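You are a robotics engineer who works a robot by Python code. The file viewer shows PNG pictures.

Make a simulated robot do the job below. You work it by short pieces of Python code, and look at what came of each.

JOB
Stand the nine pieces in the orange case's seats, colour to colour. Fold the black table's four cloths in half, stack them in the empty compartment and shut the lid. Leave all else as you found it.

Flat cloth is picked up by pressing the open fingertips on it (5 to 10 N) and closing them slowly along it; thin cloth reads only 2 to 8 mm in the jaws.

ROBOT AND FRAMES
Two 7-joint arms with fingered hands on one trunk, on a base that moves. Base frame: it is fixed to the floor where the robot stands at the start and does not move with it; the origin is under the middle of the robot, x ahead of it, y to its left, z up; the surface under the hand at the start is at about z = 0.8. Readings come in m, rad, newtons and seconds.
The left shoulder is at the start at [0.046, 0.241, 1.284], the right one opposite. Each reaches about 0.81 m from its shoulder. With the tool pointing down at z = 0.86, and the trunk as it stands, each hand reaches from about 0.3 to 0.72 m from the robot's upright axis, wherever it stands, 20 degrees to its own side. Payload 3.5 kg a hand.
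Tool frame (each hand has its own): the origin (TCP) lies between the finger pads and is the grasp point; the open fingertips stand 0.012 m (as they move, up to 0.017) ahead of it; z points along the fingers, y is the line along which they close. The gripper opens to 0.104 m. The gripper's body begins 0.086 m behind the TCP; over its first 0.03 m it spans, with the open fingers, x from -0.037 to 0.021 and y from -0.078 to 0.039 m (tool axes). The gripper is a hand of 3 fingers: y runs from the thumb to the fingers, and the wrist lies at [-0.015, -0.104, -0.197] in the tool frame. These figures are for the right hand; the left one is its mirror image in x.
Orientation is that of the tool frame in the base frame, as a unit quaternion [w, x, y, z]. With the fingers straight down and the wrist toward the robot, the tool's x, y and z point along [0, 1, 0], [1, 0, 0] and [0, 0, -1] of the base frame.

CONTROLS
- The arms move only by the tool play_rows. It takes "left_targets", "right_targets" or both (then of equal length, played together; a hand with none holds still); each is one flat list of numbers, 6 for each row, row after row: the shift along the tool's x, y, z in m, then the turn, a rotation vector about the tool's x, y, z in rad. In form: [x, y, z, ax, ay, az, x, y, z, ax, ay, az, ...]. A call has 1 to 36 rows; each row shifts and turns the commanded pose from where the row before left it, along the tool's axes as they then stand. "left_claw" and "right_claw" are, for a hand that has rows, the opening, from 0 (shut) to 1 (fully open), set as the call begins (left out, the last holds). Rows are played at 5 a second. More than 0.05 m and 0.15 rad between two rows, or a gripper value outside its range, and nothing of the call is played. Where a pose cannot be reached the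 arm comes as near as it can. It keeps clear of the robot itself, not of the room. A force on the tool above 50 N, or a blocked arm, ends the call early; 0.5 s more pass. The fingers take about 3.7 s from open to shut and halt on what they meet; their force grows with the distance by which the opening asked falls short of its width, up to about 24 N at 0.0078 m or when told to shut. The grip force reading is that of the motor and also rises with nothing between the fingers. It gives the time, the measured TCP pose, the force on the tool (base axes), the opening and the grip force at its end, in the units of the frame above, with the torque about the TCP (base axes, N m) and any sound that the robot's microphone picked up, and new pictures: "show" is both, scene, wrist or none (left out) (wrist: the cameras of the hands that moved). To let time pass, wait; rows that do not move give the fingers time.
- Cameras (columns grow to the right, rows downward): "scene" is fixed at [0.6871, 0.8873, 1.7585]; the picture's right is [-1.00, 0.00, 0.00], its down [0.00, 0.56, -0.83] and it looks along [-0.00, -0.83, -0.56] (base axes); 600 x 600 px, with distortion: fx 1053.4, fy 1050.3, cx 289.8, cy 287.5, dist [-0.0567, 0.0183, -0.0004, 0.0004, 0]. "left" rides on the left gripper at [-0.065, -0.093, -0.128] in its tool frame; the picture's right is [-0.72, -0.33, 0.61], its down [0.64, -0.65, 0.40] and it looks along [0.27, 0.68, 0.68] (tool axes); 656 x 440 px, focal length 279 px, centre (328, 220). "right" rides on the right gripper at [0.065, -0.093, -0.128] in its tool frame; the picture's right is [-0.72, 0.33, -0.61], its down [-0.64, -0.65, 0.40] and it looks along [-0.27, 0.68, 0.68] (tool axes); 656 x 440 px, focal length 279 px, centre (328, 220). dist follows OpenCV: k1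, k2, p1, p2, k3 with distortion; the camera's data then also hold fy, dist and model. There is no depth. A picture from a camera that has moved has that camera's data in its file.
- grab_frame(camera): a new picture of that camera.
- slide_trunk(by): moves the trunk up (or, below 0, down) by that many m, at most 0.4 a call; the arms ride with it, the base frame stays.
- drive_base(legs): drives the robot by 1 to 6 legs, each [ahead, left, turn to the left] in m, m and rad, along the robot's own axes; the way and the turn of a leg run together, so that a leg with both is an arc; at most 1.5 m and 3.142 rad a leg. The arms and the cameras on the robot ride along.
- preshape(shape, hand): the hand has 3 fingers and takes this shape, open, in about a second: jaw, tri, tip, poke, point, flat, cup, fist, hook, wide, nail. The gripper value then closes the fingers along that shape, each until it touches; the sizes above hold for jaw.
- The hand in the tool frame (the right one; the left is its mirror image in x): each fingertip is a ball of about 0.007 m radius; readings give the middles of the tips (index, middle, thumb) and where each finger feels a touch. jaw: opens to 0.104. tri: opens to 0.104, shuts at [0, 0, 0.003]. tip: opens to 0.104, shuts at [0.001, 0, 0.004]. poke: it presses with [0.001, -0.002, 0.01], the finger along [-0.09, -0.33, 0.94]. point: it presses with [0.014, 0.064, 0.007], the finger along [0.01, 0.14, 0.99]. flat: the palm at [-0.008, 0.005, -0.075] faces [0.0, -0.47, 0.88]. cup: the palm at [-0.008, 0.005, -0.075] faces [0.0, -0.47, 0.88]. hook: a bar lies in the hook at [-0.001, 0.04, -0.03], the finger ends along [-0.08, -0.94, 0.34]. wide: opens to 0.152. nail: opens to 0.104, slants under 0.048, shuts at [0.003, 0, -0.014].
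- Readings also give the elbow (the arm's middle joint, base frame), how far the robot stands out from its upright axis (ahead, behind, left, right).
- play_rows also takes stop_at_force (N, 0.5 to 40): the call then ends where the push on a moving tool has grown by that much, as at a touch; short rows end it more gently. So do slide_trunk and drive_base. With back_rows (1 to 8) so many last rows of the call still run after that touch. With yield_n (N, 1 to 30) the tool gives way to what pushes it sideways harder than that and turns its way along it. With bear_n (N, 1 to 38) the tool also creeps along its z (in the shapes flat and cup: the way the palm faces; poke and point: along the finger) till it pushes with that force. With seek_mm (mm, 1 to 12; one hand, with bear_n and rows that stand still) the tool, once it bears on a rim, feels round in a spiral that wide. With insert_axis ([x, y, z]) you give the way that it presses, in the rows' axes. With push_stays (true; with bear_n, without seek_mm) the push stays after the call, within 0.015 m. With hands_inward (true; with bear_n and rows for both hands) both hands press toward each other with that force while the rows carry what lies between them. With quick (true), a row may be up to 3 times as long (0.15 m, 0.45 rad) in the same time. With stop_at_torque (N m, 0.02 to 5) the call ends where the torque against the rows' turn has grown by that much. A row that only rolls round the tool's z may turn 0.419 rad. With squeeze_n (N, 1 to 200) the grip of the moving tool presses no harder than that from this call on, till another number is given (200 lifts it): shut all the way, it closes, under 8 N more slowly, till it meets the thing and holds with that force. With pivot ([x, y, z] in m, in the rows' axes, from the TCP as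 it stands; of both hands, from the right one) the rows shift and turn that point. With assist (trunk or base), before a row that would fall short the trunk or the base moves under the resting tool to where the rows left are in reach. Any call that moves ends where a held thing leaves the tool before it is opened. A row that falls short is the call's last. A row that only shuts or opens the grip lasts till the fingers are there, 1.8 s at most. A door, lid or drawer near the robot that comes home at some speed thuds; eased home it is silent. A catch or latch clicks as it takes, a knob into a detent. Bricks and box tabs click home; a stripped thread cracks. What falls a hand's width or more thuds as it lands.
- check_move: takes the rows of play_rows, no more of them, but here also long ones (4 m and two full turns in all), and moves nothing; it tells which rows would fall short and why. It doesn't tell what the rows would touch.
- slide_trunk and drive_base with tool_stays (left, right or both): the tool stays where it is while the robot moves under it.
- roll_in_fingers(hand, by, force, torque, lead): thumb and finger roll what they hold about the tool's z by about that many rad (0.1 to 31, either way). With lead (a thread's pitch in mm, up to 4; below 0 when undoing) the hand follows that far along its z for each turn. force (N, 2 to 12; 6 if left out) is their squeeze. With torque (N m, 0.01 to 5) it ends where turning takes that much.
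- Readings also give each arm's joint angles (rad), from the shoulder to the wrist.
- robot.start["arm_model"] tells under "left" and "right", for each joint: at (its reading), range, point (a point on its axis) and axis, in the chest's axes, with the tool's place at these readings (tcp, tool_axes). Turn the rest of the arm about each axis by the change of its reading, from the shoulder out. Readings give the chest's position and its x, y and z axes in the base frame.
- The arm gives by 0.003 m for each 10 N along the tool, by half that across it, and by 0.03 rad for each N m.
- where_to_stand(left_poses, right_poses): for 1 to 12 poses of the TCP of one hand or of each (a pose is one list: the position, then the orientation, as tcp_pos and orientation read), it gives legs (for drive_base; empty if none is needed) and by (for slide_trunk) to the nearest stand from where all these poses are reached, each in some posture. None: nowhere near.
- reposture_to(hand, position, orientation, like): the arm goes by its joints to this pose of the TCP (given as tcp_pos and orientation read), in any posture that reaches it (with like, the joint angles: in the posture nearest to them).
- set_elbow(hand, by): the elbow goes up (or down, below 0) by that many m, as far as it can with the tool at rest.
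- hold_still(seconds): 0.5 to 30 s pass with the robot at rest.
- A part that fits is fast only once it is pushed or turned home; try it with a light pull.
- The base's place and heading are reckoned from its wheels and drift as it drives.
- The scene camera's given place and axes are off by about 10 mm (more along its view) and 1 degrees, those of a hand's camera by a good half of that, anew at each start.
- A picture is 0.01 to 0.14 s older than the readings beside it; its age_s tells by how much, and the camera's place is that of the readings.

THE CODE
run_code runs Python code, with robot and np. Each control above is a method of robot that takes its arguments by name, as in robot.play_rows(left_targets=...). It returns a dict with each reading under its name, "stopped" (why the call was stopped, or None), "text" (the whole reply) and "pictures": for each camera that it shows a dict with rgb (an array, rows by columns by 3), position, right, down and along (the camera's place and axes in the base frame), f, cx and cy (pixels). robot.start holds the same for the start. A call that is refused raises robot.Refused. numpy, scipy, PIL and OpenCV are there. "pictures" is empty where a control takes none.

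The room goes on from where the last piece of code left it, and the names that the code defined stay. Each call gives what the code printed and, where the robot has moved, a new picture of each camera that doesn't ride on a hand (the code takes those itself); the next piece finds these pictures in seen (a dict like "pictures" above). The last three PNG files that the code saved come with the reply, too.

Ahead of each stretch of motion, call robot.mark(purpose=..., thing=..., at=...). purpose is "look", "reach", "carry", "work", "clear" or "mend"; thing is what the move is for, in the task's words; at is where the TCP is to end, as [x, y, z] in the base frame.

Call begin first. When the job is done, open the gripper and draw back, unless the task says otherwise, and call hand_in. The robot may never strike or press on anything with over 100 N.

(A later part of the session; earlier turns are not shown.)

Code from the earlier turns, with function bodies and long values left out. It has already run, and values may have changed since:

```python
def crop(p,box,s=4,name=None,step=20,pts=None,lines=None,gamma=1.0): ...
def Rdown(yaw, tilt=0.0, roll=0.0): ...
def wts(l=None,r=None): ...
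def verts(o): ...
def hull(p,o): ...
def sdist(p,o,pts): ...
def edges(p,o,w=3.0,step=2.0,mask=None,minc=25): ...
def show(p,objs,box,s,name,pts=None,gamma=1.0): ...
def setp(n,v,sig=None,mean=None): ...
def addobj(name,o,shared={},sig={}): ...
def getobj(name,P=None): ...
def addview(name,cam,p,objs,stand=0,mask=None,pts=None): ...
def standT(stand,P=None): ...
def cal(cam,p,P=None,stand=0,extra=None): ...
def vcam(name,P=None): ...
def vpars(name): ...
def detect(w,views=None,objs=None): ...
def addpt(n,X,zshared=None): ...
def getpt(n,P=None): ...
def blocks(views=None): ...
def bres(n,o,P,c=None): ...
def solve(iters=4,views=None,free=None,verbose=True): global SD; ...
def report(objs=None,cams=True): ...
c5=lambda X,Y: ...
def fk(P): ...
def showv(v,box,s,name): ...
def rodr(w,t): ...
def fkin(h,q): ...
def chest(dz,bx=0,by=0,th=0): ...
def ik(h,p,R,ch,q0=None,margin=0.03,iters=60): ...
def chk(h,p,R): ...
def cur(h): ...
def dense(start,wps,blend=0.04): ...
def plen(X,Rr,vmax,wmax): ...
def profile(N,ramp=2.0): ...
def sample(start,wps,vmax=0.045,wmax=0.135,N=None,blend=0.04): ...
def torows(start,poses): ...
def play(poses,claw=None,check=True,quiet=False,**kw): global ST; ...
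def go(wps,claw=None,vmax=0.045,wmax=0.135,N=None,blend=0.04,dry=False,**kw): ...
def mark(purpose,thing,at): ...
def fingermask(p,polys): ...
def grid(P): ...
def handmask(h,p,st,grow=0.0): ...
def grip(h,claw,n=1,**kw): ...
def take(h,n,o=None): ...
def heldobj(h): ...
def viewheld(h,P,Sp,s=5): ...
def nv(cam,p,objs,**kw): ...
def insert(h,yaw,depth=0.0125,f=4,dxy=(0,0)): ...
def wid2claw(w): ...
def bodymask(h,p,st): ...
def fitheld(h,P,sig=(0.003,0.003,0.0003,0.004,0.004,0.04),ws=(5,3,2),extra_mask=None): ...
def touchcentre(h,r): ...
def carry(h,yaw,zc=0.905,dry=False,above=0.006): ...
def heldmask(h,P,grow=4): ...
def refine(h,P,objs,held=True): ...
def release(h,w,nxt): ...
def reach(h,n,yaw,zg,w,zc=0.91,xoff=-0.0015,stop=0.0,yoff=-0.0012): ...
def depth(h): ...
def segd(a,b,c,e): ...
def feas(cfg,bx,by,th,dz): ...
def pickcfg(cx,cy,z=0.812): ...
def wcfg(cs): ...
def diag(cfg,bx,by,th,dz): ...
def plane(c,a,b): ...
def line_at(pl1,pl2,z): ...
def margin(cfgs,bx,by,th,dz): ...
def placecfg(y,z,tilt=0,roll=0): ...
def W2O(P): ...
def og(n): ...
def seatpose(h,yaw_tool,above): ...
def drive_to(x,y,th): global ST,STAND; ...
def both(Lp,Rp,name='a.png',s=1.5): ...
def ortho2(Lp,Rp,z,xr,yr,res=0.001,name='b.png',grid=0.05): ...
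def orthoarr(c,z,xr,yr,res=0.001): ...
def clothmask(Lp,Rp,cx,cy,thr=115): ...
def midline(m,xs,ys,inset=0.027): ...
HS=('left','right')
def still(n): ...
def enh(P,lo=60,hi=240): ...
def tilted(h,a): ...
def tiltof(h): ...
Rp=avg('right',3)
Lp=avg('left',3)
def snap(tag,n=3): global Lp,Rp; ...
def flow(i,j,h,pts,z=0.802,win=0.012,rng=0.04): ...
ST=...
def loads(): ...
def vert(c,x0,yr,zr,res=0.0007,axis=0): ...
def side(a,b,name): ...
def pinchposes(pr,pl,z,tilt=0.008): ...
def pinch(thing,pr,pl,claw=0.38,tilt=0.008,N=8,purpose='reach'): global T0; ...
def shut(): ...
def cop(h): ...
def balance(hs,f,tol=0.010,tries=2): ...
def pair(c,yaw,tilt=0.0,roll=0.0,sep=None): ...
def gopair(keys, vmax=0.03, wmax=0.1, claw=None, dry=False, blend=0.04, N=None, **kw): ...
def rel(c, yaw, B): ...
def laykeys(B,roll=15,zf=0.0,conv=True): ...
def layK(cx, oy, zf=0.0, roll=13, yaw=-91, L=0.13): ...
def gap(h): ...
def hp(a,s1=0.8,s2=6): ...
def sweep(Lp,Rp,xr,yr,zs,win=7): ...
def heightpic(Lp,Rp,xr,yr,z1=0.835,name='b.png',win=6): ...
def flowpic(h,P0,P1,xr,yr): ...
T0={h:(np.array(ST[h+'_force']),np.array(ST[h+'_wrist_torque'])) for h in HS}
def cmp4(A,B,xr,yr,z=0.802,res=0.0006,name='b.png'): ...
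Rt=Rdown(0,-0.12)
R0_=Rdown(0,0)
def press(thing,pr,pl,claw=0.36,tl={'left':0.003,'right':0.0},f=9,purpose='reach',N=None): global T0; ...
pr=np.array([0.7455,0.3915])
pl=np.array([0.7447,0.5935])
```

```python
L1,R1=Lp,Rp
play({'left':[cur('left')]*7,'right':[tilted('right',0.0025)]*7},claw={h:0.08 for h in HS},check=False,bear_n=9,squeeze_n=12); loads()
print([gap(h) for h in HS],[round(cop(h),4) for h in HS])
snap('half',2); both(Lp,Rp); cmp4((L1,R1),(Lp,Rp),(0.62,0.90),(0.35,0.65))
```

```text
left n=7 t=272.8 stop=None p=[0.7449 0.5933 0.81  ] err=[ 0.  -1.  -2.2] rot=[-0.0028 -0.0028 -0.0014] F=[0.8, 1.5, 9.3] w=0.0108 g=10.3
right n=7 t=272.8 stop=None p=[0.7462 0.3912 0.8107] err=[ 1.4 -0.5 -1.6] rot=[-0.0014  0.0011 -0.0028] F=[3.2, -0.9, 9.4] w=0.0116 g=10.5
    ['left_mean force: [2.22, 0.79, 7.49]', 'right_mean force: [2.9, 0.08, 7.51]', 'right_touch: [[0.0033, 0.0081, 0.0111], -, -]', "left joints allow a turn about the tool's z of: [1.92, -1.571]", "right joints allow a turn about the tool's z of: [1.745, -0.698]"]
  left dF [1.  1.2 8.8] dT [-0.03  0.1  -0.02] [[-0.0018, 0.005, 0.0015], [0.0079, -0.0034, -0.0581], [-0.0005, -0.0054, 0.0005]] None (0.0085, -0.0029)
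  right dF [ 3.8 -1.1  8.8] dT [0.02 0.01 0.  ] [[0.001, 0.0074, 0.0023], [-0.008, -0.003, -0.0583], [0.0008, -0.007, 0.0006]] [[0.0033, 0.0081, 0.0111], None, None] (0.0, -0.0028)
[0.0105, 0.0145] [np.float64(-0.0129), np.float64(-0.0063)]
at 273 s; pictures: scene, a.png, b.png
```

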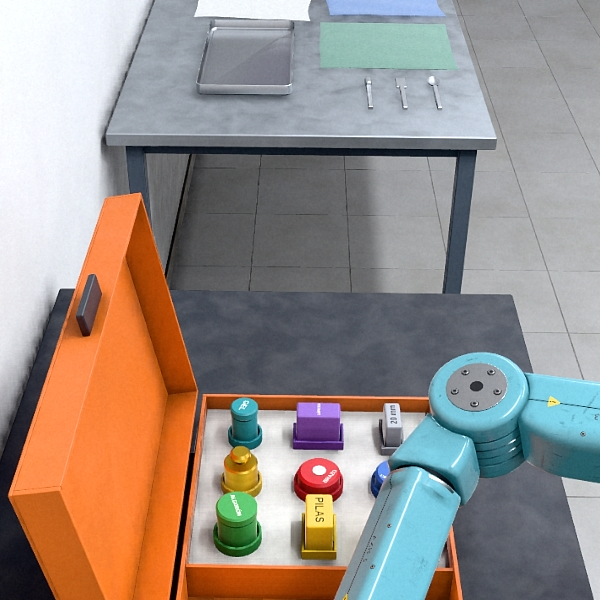

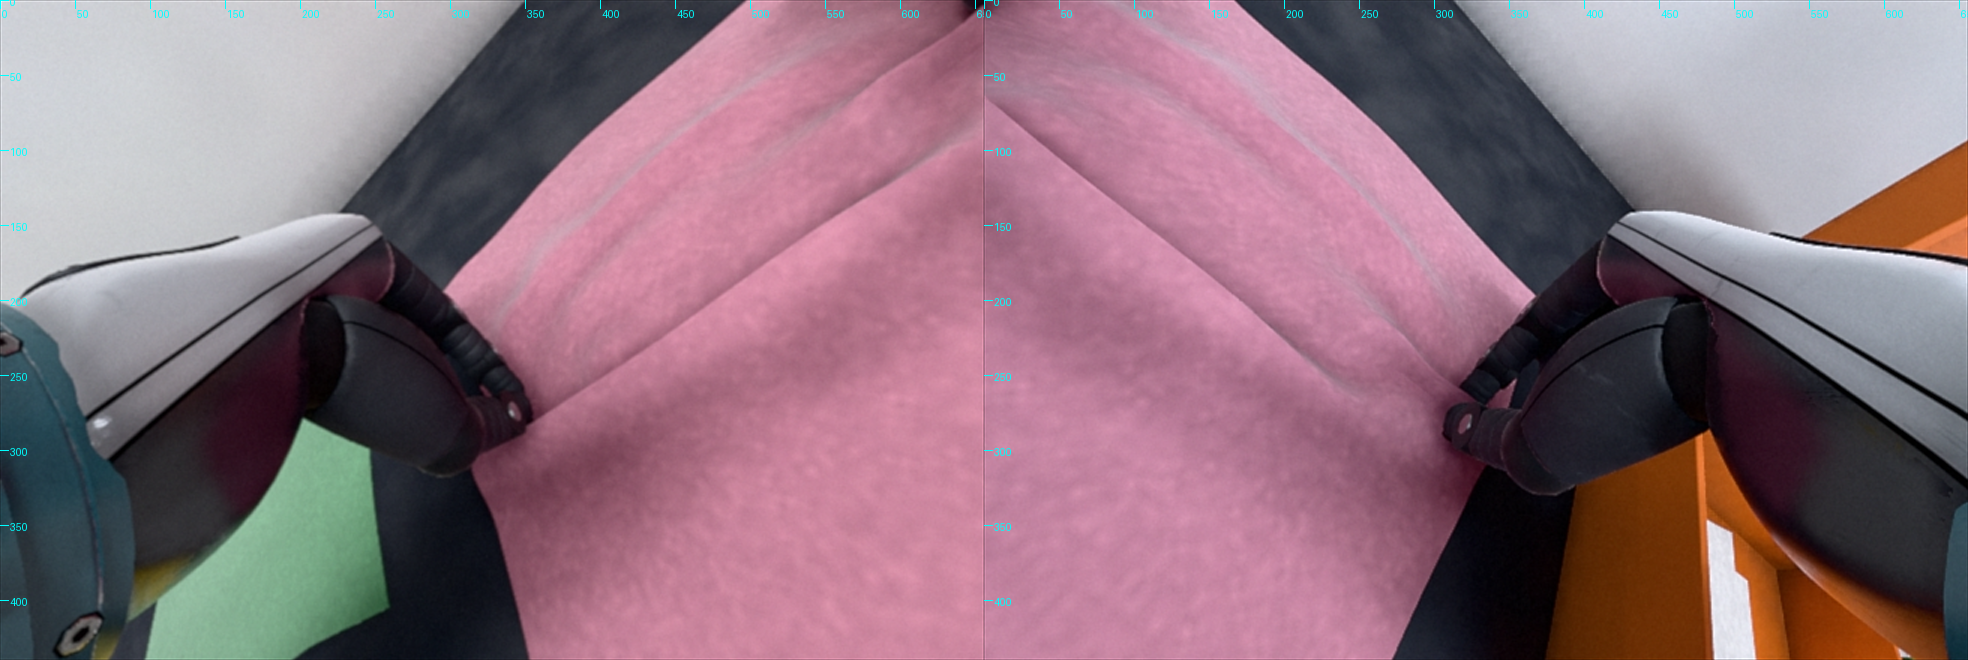

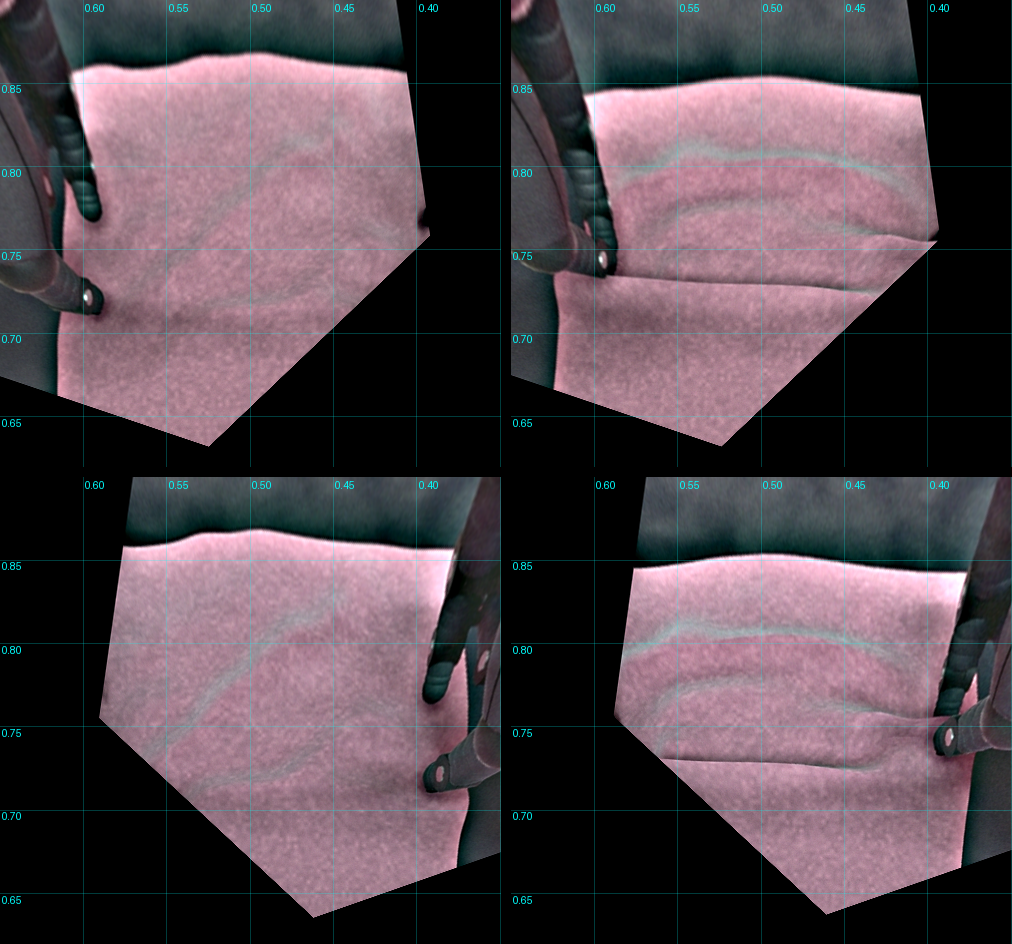

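```python
snap('half2',6)
side(crop(enh(Lp),(270,190,430,350),s=5),crop(enh(Rp),(220,190,380,350),s=5),'c.png')
flowpic('left',L1,Lp,(0.65,0.85),(0.50,0.625))
flowpic('right',R1,Rp,(0.65,0.85),(0.37,0.495))
side(crop(enh(Rp),(0,0,160,120),s=5),crop(enh(Lp),(496,0,656,120),s=5),'a.png')
```

```text
0.614      0.599      0.584      0.569      0.554      0.539      0.524      0.509
0.839     .          .      -13.0,  -2 -12.0,  -2 -11.5,  -1 -11.0,  -1 -11.0,  -2 -11.5,  +0
0.827     .          .      -12.5,  -2 -11.5,  -2 -10.0,  -1     ?      -10.5,  -2  -9.5,  +0
0.815     .          .      -11.5,  -2 +23.5,  +3     ?          ?          ?      -20.0,  +6
0.803     .          .      +10.0,  +6  -3.5,  +2  +0.5,  +1  +2.5,  +0     ?       -1.0,  +8
0.791     .          .          .       -3.0,  +2  -0.5,  +1  +2.0,  +0  +2.5,  -1     ?     
0.779     .          .          .       -4.0,  +0  -1.0,  +1  +1.5,  +1     ?       -3.0,  +0
0.767     .          .          .       -4.0,  -0  +6.5,  +0  +2.5,  +2 +12.5,  +6  -3.0,  +0
0.755     .          .      -29.5,  -4     ?       +0.5,  +3  +1.5,  +2  -3.5,  +0  -2.5,  +0
0.743     .          .       -6.5,  -0     ?       +3.0,  +1  +1.5,  +0  -2.0,  +0  -1.5,  +0
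0.731     .          .          .      +30.0,  +2     ?      -26.0,  -2     ?          ?     
0.719     .          .          .       +4.0,  +8  -8.5,  +4  -0.5,  +8  -7.0,  -2     ?     
0.707     .          .          .       -3.0,  -0  +1.0,  -5 +26.5,  +8  +0.5,  +4  +3.5,  +6
0.695     .          ?          ?          ?          ?      +22.0,  +2 +30.0,  -2  -6.5,  +7
0.683     .          ?      -23.0,  +6  +8.0,  +4  -9.0,  +1 +19.5,  +2 +17.0,  +2 +15.0,  +2
0.671     .       -1.5,  -2 +30.0,  +6 +28.0,  +4 +22.0,  +4 +19.5,  +4 +16.5,  +4 +14.0,  +4
0.659     .          .          .          .      +22.5,  +6 +19.5,  +5 +17.0,  +6     .     
           0.484      0.469      0.454      0.439      0.424      0.409      0.394      0.379
0.839 -12.5,  -2 -13.0,  -2 -14.0,  -2 -17.0,  -1 -15.5,  -2 -14.0,  -2 -23.5,  +0     .     
0.827 -12.0,  -2 -12.5,  -1 -26.5,  -8 -17.0,  -2 -15.0,  -2 -14.0,  -2     .          .     
0.815     ?       +6.5,  +8  +2.5,  +2     ?      -13.5,  -2 -14.0,  -2     .          .     
0.803  -5.0,  -2  -6.0,  -2 -16.5,  +4     ?      -11.0,  -2 -13.5,  -2     .          .     
0.791  -7.0,  -2  -6.0,  -2  -6.0,  -2  -7.0,  -4 -10.0,  -3 -12.5,  -2     .          .     
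0.779  -5.5,  -2  -5.5,  -2  -6.5,  -2  -9.0,  -2 -22.0,  +6  -4.5,  -4     .          .     
0.767  -2.5,  -0     ?          ?          ?          ?       +7.0,  -2     .          .     
0.755  -1.0,  +0  +1.0,  +0  +2.0,  +0  +2.5,  -0 -17.5,  +2  -7.5,  -7     .          .     
0.743  -1.0,  +0  -5.0,  -4     ?       +1.5,  +0 -15.0,  -1     ?          .          .     
0.731     ?      +19.5,  +4     ?          ?      -13.5,  +0     .          .          .     
0.719 +24.5,  -6 +20.0,  +1 +20.5,  +6     ?          ?          .          .          .     
0.707 +13.0,  +2 -17.0,  +3 +21.5,  +6 +20.5,  +6 +21.0,  +6     .          .          .     
0.695 +12.0,  +2 +10.0,  +2  +8.5,  +2     ?       +6.5,  +2  +6.5,  +2  +6.5,  +3     .     
0.683 +11.5,  +2  +9.5,  +4  +7.5,  +3  +6.5,  +4  +6.0,  +4  +6.0,  +4  +6.0,  +3     .     
0.671     .       +9.0,  +4  +7.5,  +4  +6.5,  +4  +5.5,  +4  +5.5,  +4     .          .     
0.659     .          .       +7.5,  +6  +6.0,  +6     .          .          .          .
at 273 s; pictures: c.png, a.png
```

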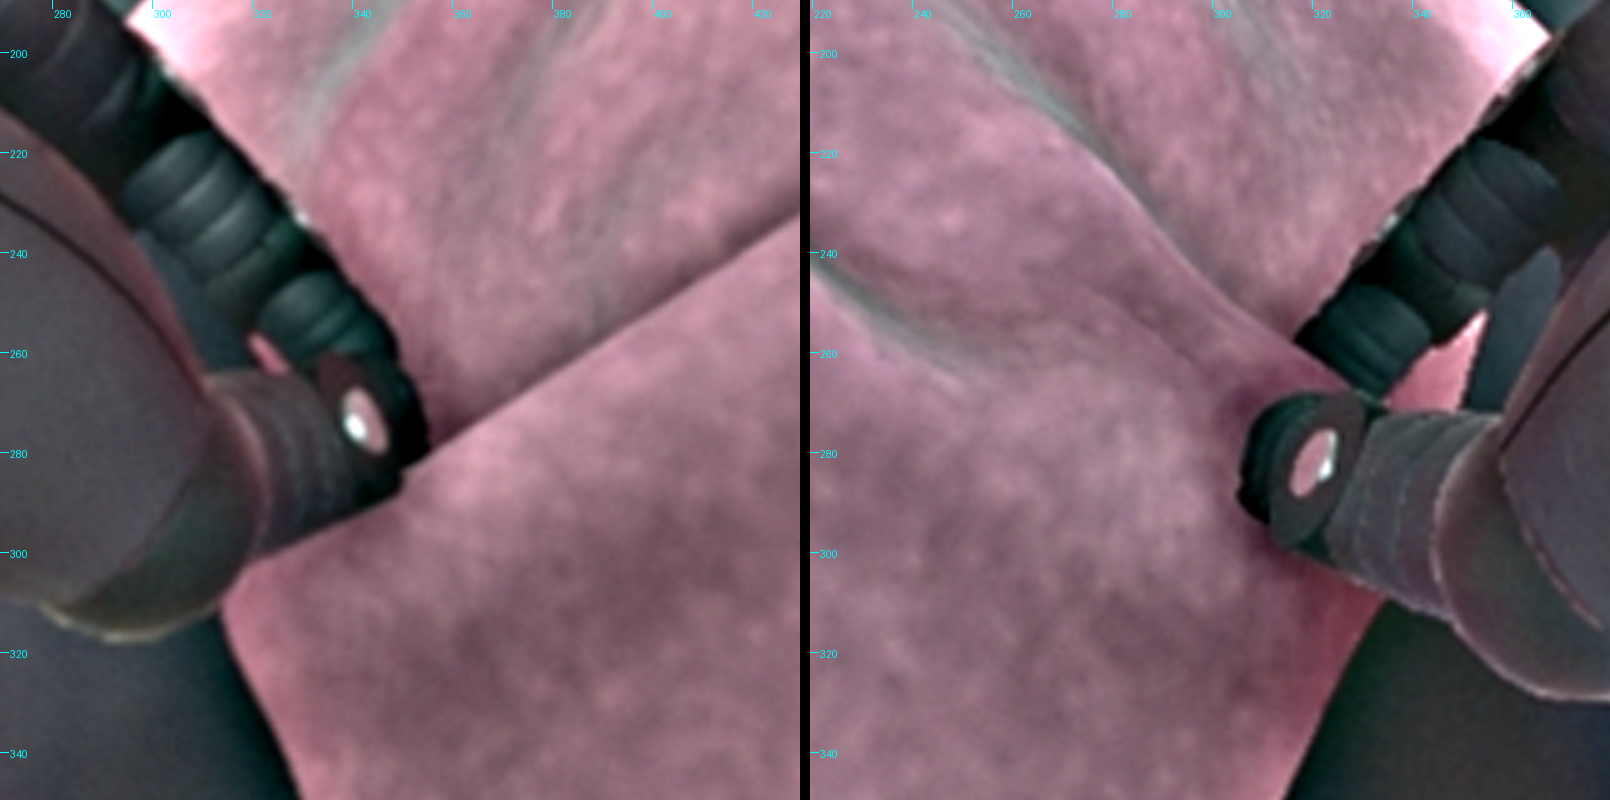

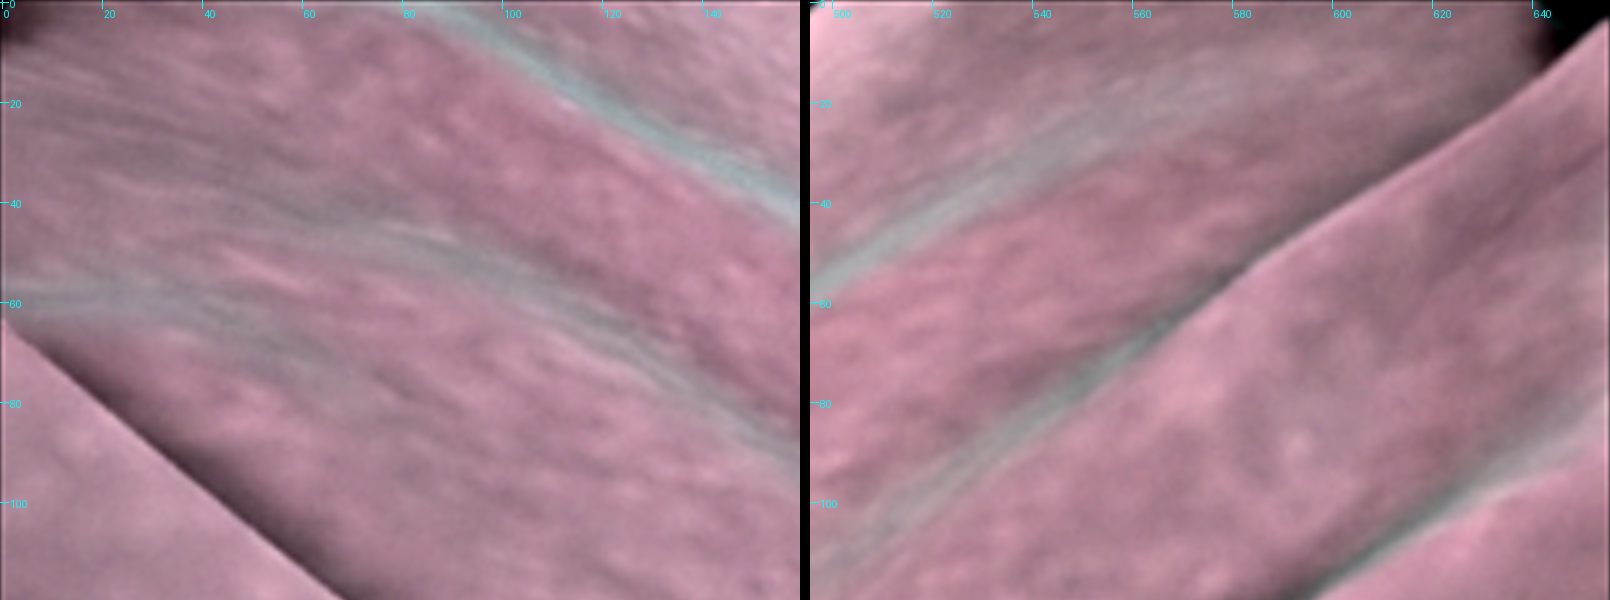

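```python
mark('mend','pink cloth',[0.7255,0.5935,0.813])
pL,RL=cur('left'); pR,RR=cur('right')
play({'left':[(pL+[0.002,0,0.012],RL),(pL+[0.002,0,0.03],RL)],'right':[(pR+[0,0,0.0022],RR)]*2},claw={'right':0},check=False,squeeze_n=6)
print([gap(h) for h in HS])
snap('lup',2); both(Lp,Rp); ortho2(enh(Lp),enh(Rp),0.802,(0.60,0.88),(0.35,0.65),res=0.0005)
```

```text
left n=2 t=274.2 stop=stopped in row 2 (left hand): the held thing left the tool; the commanded pose is now the measured one p=[0.7463 0.5936 0.8343] err=[-0.6  0.3 -5.7] rot=[ 0.0028  0.0057 -0.0028] F=[0.1, 0.9, -0.1] w=0.0082 g=0.0
right n=2 t=274.2 stop=stopped in row 2 (left hand): the held thing left the tool; the commanded pose is now the measured one p=[0.7462 0.3913 0.8118] err=[ 0.   0.1 -1.1] rot=[ 0.0014  0.0014 -0.0014] F=[0.0, 0.3, 0.2] w=0.0083 g=6.0
    ["left joints allow a turn about the tool's z of: [1.92, -1.571]", "right joints allow a turn about the tool's z of: [1.745, -0.698]", 'stopped in row 2 (left hand): the held thing left the tool; the commanded pose is now the measured one']
[0.0223, 0.0151]
at 274 s; pictures: scene, a.png, b.png
```

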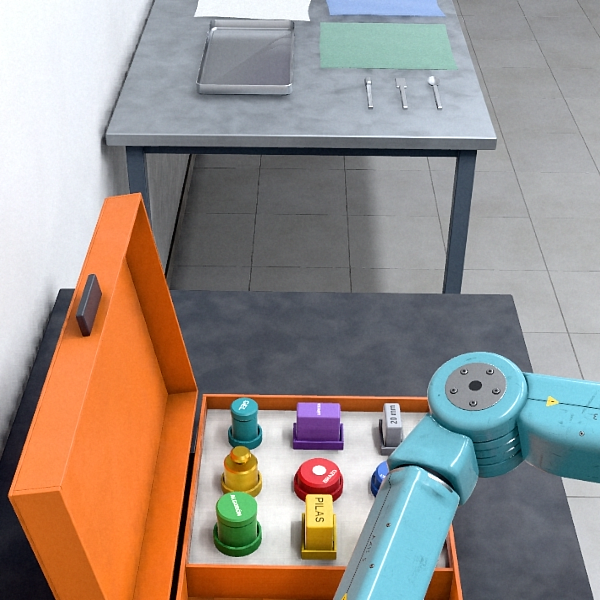

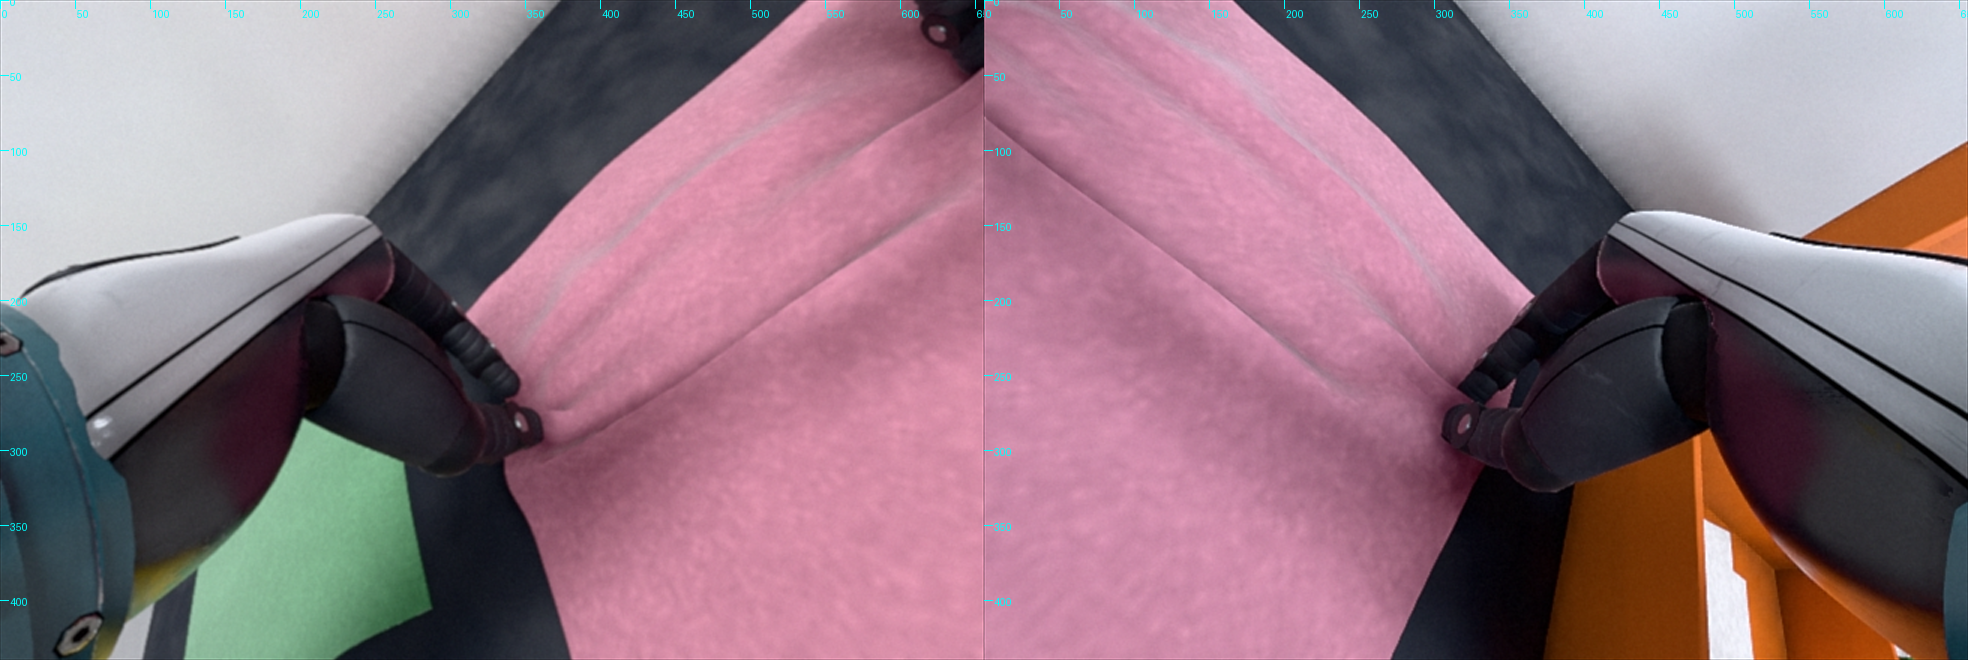

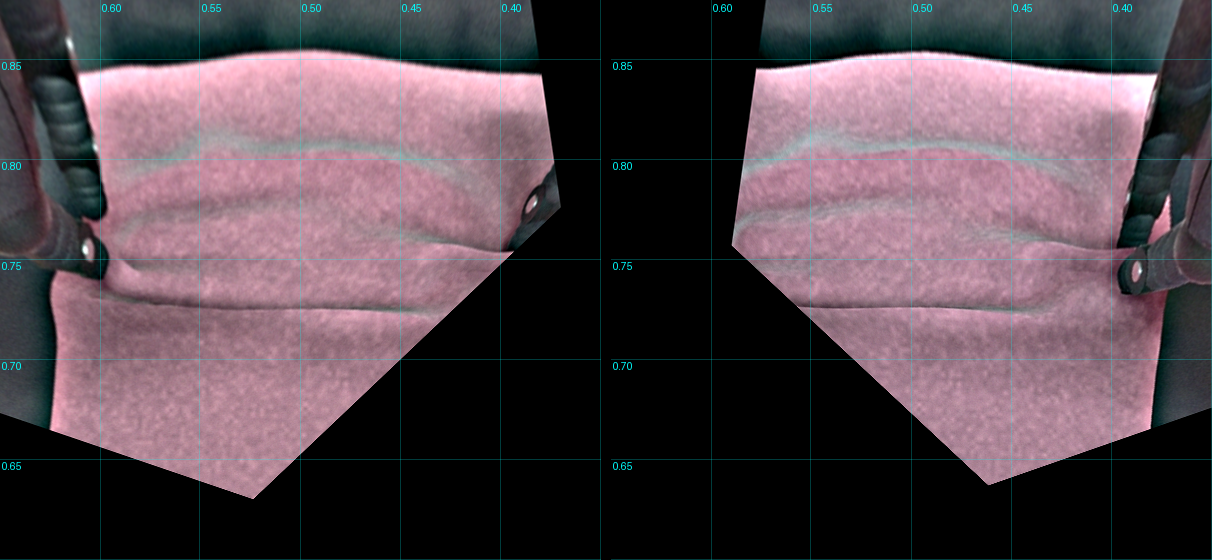

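```python
snap('lup2',8)
side(crop(enh(Lp),(300,210,460,370),s=5),crop(enh(Rp),(0,0,160,160),s=5),'c.png')
Z,C,xs,ys=heightpic(Lp,Rp,(0.68,0.82),(0.42,0.60),z1=0.825,name='b.png',win=3)
flowpic('left',L1,Lp,(0.65,0.85),(0.54,0.63))
```

```text
0.609      0.594      0.579      0.564      0.549
0.839     .      -25.0,  +1 -12.5,  -2 -11.5,  -2 -11.0,  +0
0.827     .          .      -12.0,  -2 -11.0,  -2     ?     
0.815     .          .      -11.0,  -2 -30.0,  -8     ?     
0.803     .          .       -4.5,  +1  -2.0,  +2  +1.0,  +0
0.791     .          .       -6.5,  +8  -1.0,  +1  +1.0,  +0
0.779     .          .       +5.5,  +7  -0.5,  +1  +0.5,  +0
0.767     .          .      +17.0,  +8  +1.0,  +2  +1.5,  +2
0.755     .          ?      +24.5,  -8  +2.5,  +2  +2.0,  +2
0.743     .          .      +23.5,  +4     ?       +3.0,  +0
0.731     .          .          .          ?      -18.0,  +6
0.719     .          .          .      +17.5,  +5     ?     
0.707     .          .          .       +8.0,  +1 +20.0,  +0
0.695     .          ?      +29.5,  +6 +27.5,  +5     ?     
0.683     .      -24.0,  +8 +30.0,  +5 +27.0,  +4     ?     
0.671     .       -6.5,  -7 +29.0,  +5 +24.0,  +3 +21.0,  +4
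0.659     .          .          .      +23.5,  +5 +21.0,  +5
at 274 s; pictures: c.png, b.png
```

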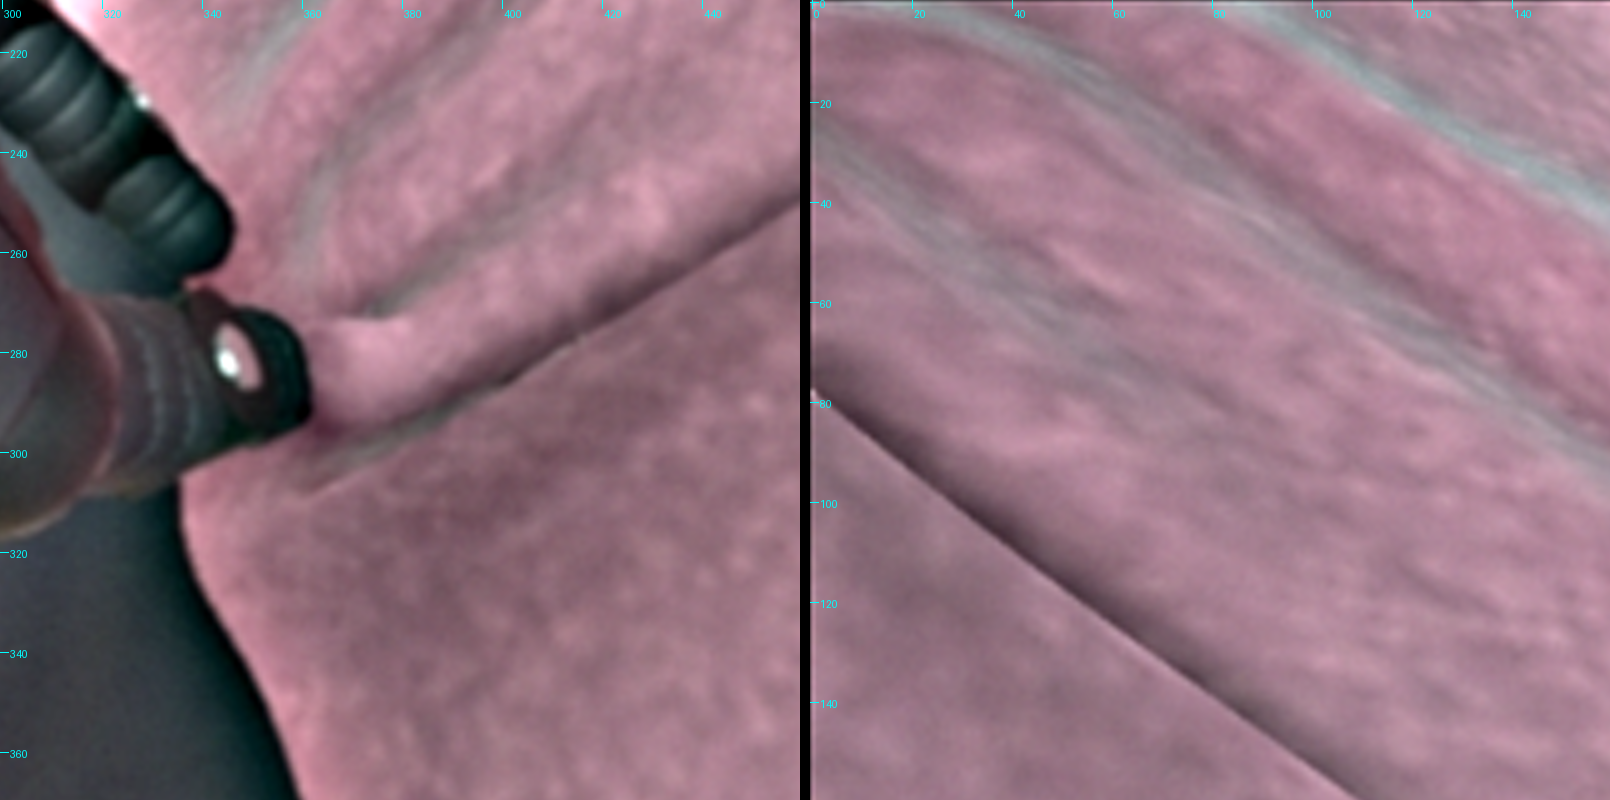

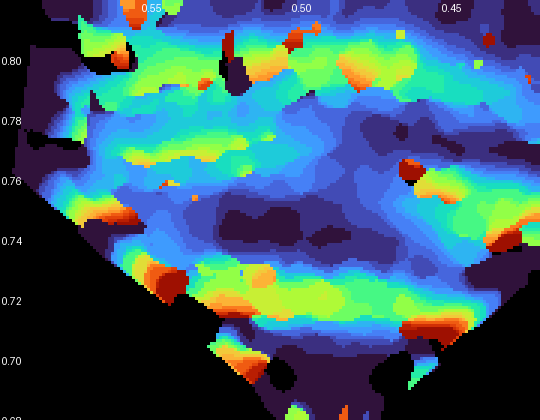

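```python
pL,RL=cur('left'); RL=Rdown(0,0.004); q=np.array([0.7375,0.596,0.8145])
play({'left':[(np.r_[q[:2],0.836],RL)]*2+[(q+[0,0,0.011],RL),(q+[0,0,0.003],RL),(q,RL)]},claw={'left':0.26},squeeze_n=7)
T0['left']=(np.array(ST['left_force']),np.array(ST['left_wrist_torque']))
play({'left':[cur('left')]*3},check=False,bear_n=5); print(cop('left'),ST['left_fingertips'])
snap('pressed',2); A=crop(enh(Lp),(280,190,440,350),s=5)
play({'left':[cur('left')]*6},claw={'left':0},check=False,bear_n=4,squeeze_n=7); loads(); print([gap(h) for h in HS])
snap('closed',2); side(A,crop(enh(Lp),(280,190,440,350),s=5),'c.png'); both(Lp,Rp)
```

```text
left n=5 t=275.7 stop=None p=[0.737  0.5957 0.8147] err=[-0.5 -0.3  0.2] rot=[-0.      0.0012  0.0057] F=[0.2, 0.3, 0.5] w=0.0251 g=0.1
    ["left joints allow a turn about the tool's z of: [1.92, -1.571]"]
left n=3 t=276.7 stop=None p=[0.7379 0.5956 0.8124] err=[ 0.9 -0.1 -2.3] rot=[-0.0014  0.0014 -0.    ] F=[-0.5, 0.9, 5.7] w=0.0265 g=0.0
    ['left_mean force: [-0.19, 0.57, 2.89]', 'right_mean force: [0.34, 0.04, 1.33]', "left joints allow a turn about the tool's z of: [1.92, -1.571]"]
-0.01568407327524622 [[-0.0008, 0.02, 0.0043], [0.009, -0.0035, -0.0484], [0.0001, -0.0205, 0.0029]]
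left n=6 t=279.9 stop=None p=[0.7382 0.5955 0.8131] err=[ 0.3 -0.1  0.7] rot=[ 0.0014 -0.0042  0.    ] F=[1.2, 0.9, 3.9] w=0.0 g=7.0
    ['left_mean force: [1.37, 0.67, 4.04]', 'right_mean force: [0.28, 0.02, 1.57]', "left joints allow a turn about the tool's z of: [1.92, -1.745]"]
  left dF [1.  0.6 3.4] dT [-0.09 -0.07 -0.03] [[-0.001, 0.0083, 0.0045], [0.0083, -0.0028, -0.0577], [0.0008, -0.0074, 0.005]] None (0.0057, -0.0)
  right dF [ 0.8 -0.2  1. ] dT [0.04 0.01 0.01] [[0.0022, 0.0067, 0.0032], [-0.008, -0.0031, -0.0593], [0.0012, -0.0082, 0.0011]] None (-0.0042, -0.0014)
[0.0158, 0.0151]
at 280 s; pictures: scene, c.png, a.png
```

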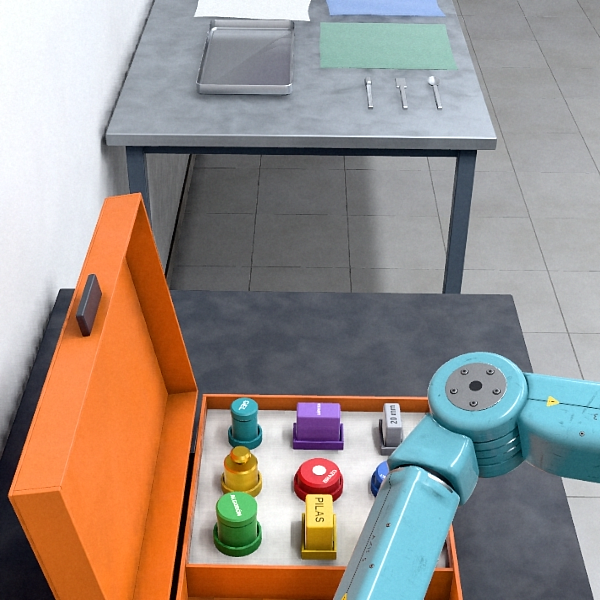

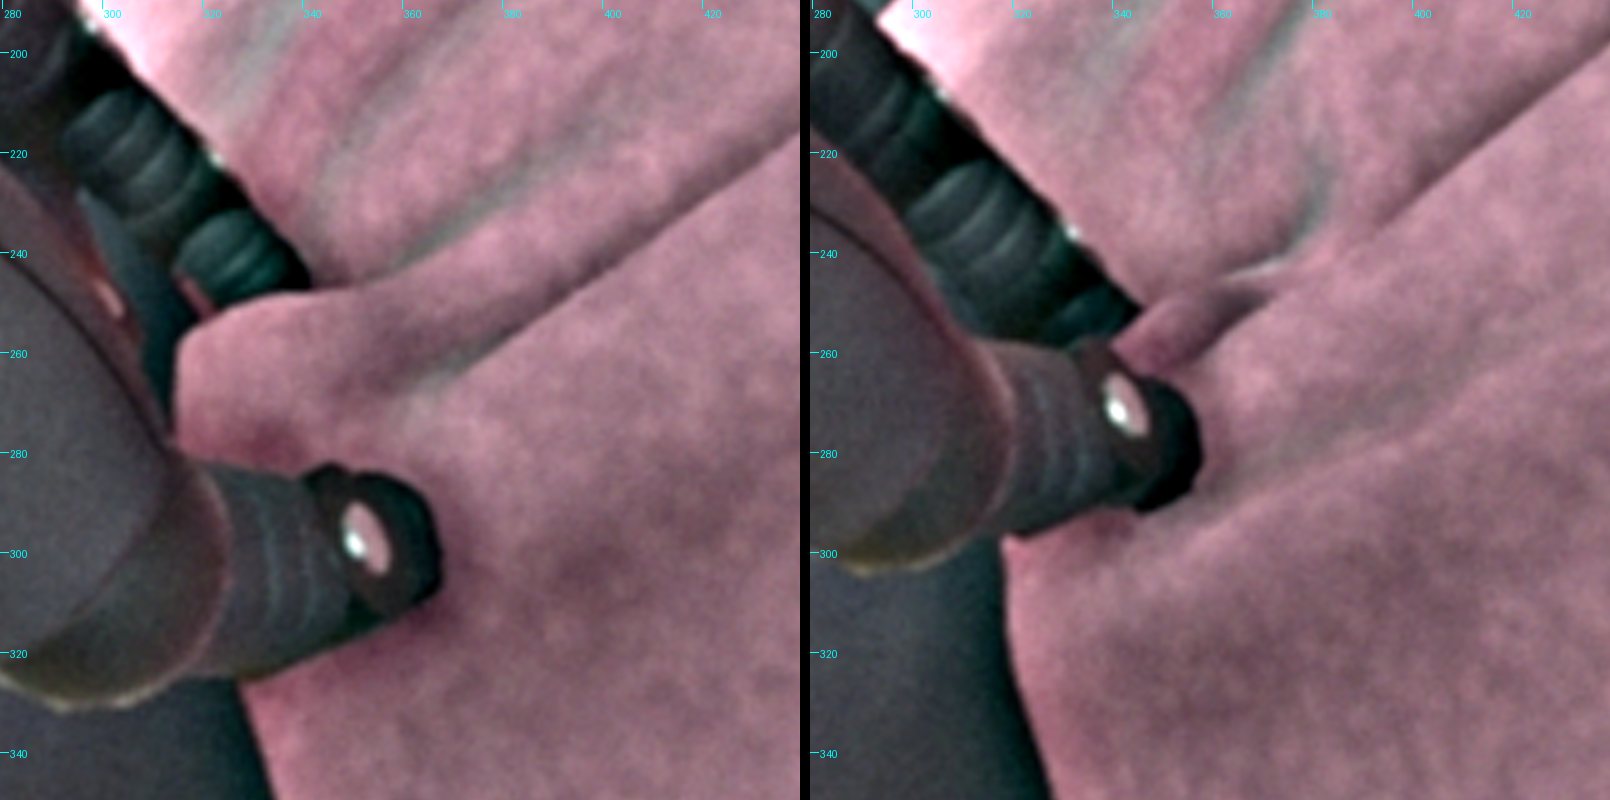

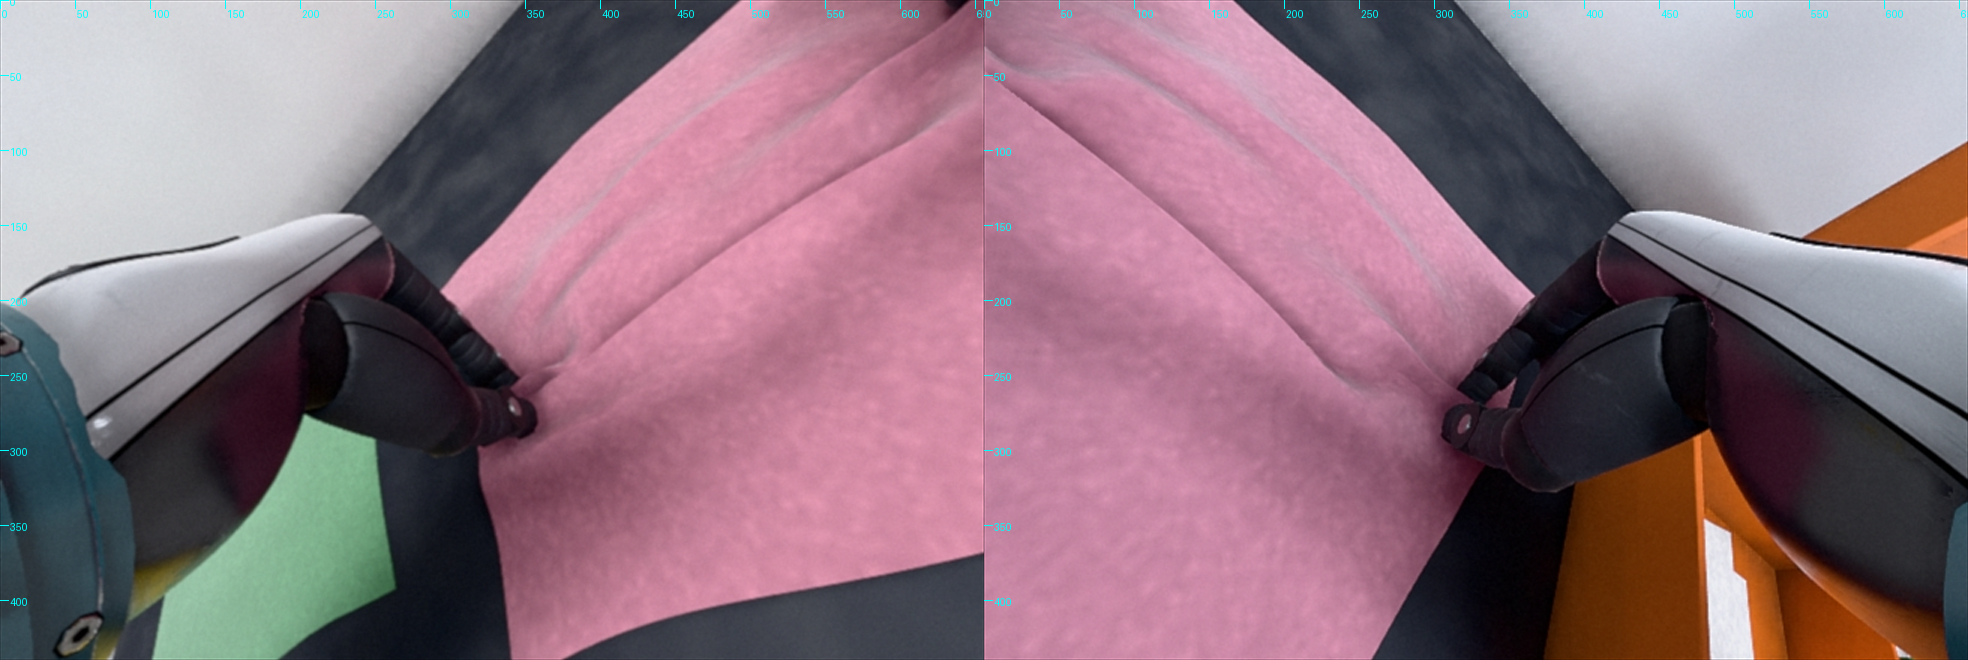

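```python
pl_,pr_=cur('left')[0],cur('right')[0]; e=pl_-pr_; SEP=float(np.linalg.norm(e[:2])); YAW=float(np.arctan2(e[1],e[0])-np.pi/2); C0=(pl_+pr_)/2; print(SEP,YAW,C0)
mark('work','pink cloth',pr_+[0,0,0.065])
gopair([(C0+[0,0,0.065],YAW,0,0)],vmax=0.02,squeeze_n=5.5)
print([gap(h) for h in HS],[ST[h+'_fingertips'] for h in HS])
snap('lifted',2); both(Lp,Rp); ortho2(enh(Lp),enh(Rp),0.802,(0.60,0.90),(0.33,0.67),res=0.0005)
```

```text
0.20436058817687922 0.039646207817710444 [0.7422 0.4934 0.8124]
left n=5 t=281.4 stop=None p=[0.7369 0.596  0.8755] err=[-1.3   0.5  -1.85] rot=[ 0.0013  0.0043 -0.0085] F=[0.1, -0.2, -0.1] w=0.0 g=5.9
right n=5 t=281.4 stop=None p=[0.7461 0.391  0.8768] err=[-0.2  -0.3  -0.55] rot=[-0.0015  0.0042 -0.    ] F=[-0.2, 0.3, 0.0] w=0.0055 g=5.2
    ["left joints allow a turn about the tool's z of: [2.094, -1.745]", "right joints allow a turn about the tool's z of: [1.92, -2.094]"]
[0.0158, 0.0146] [[[-0.001, 0.0083, 0.0045], [0.0095, -0.0017, -0.0584], [0.0008, -0.0074, 0.005]], [[0.0016, 0.0066, 0.0026], [-0.008, -0.0027, -0.058], [0.0009, -0.008, 0.002]]]
at 282 s; pictures: scene, a.png, b.png
```

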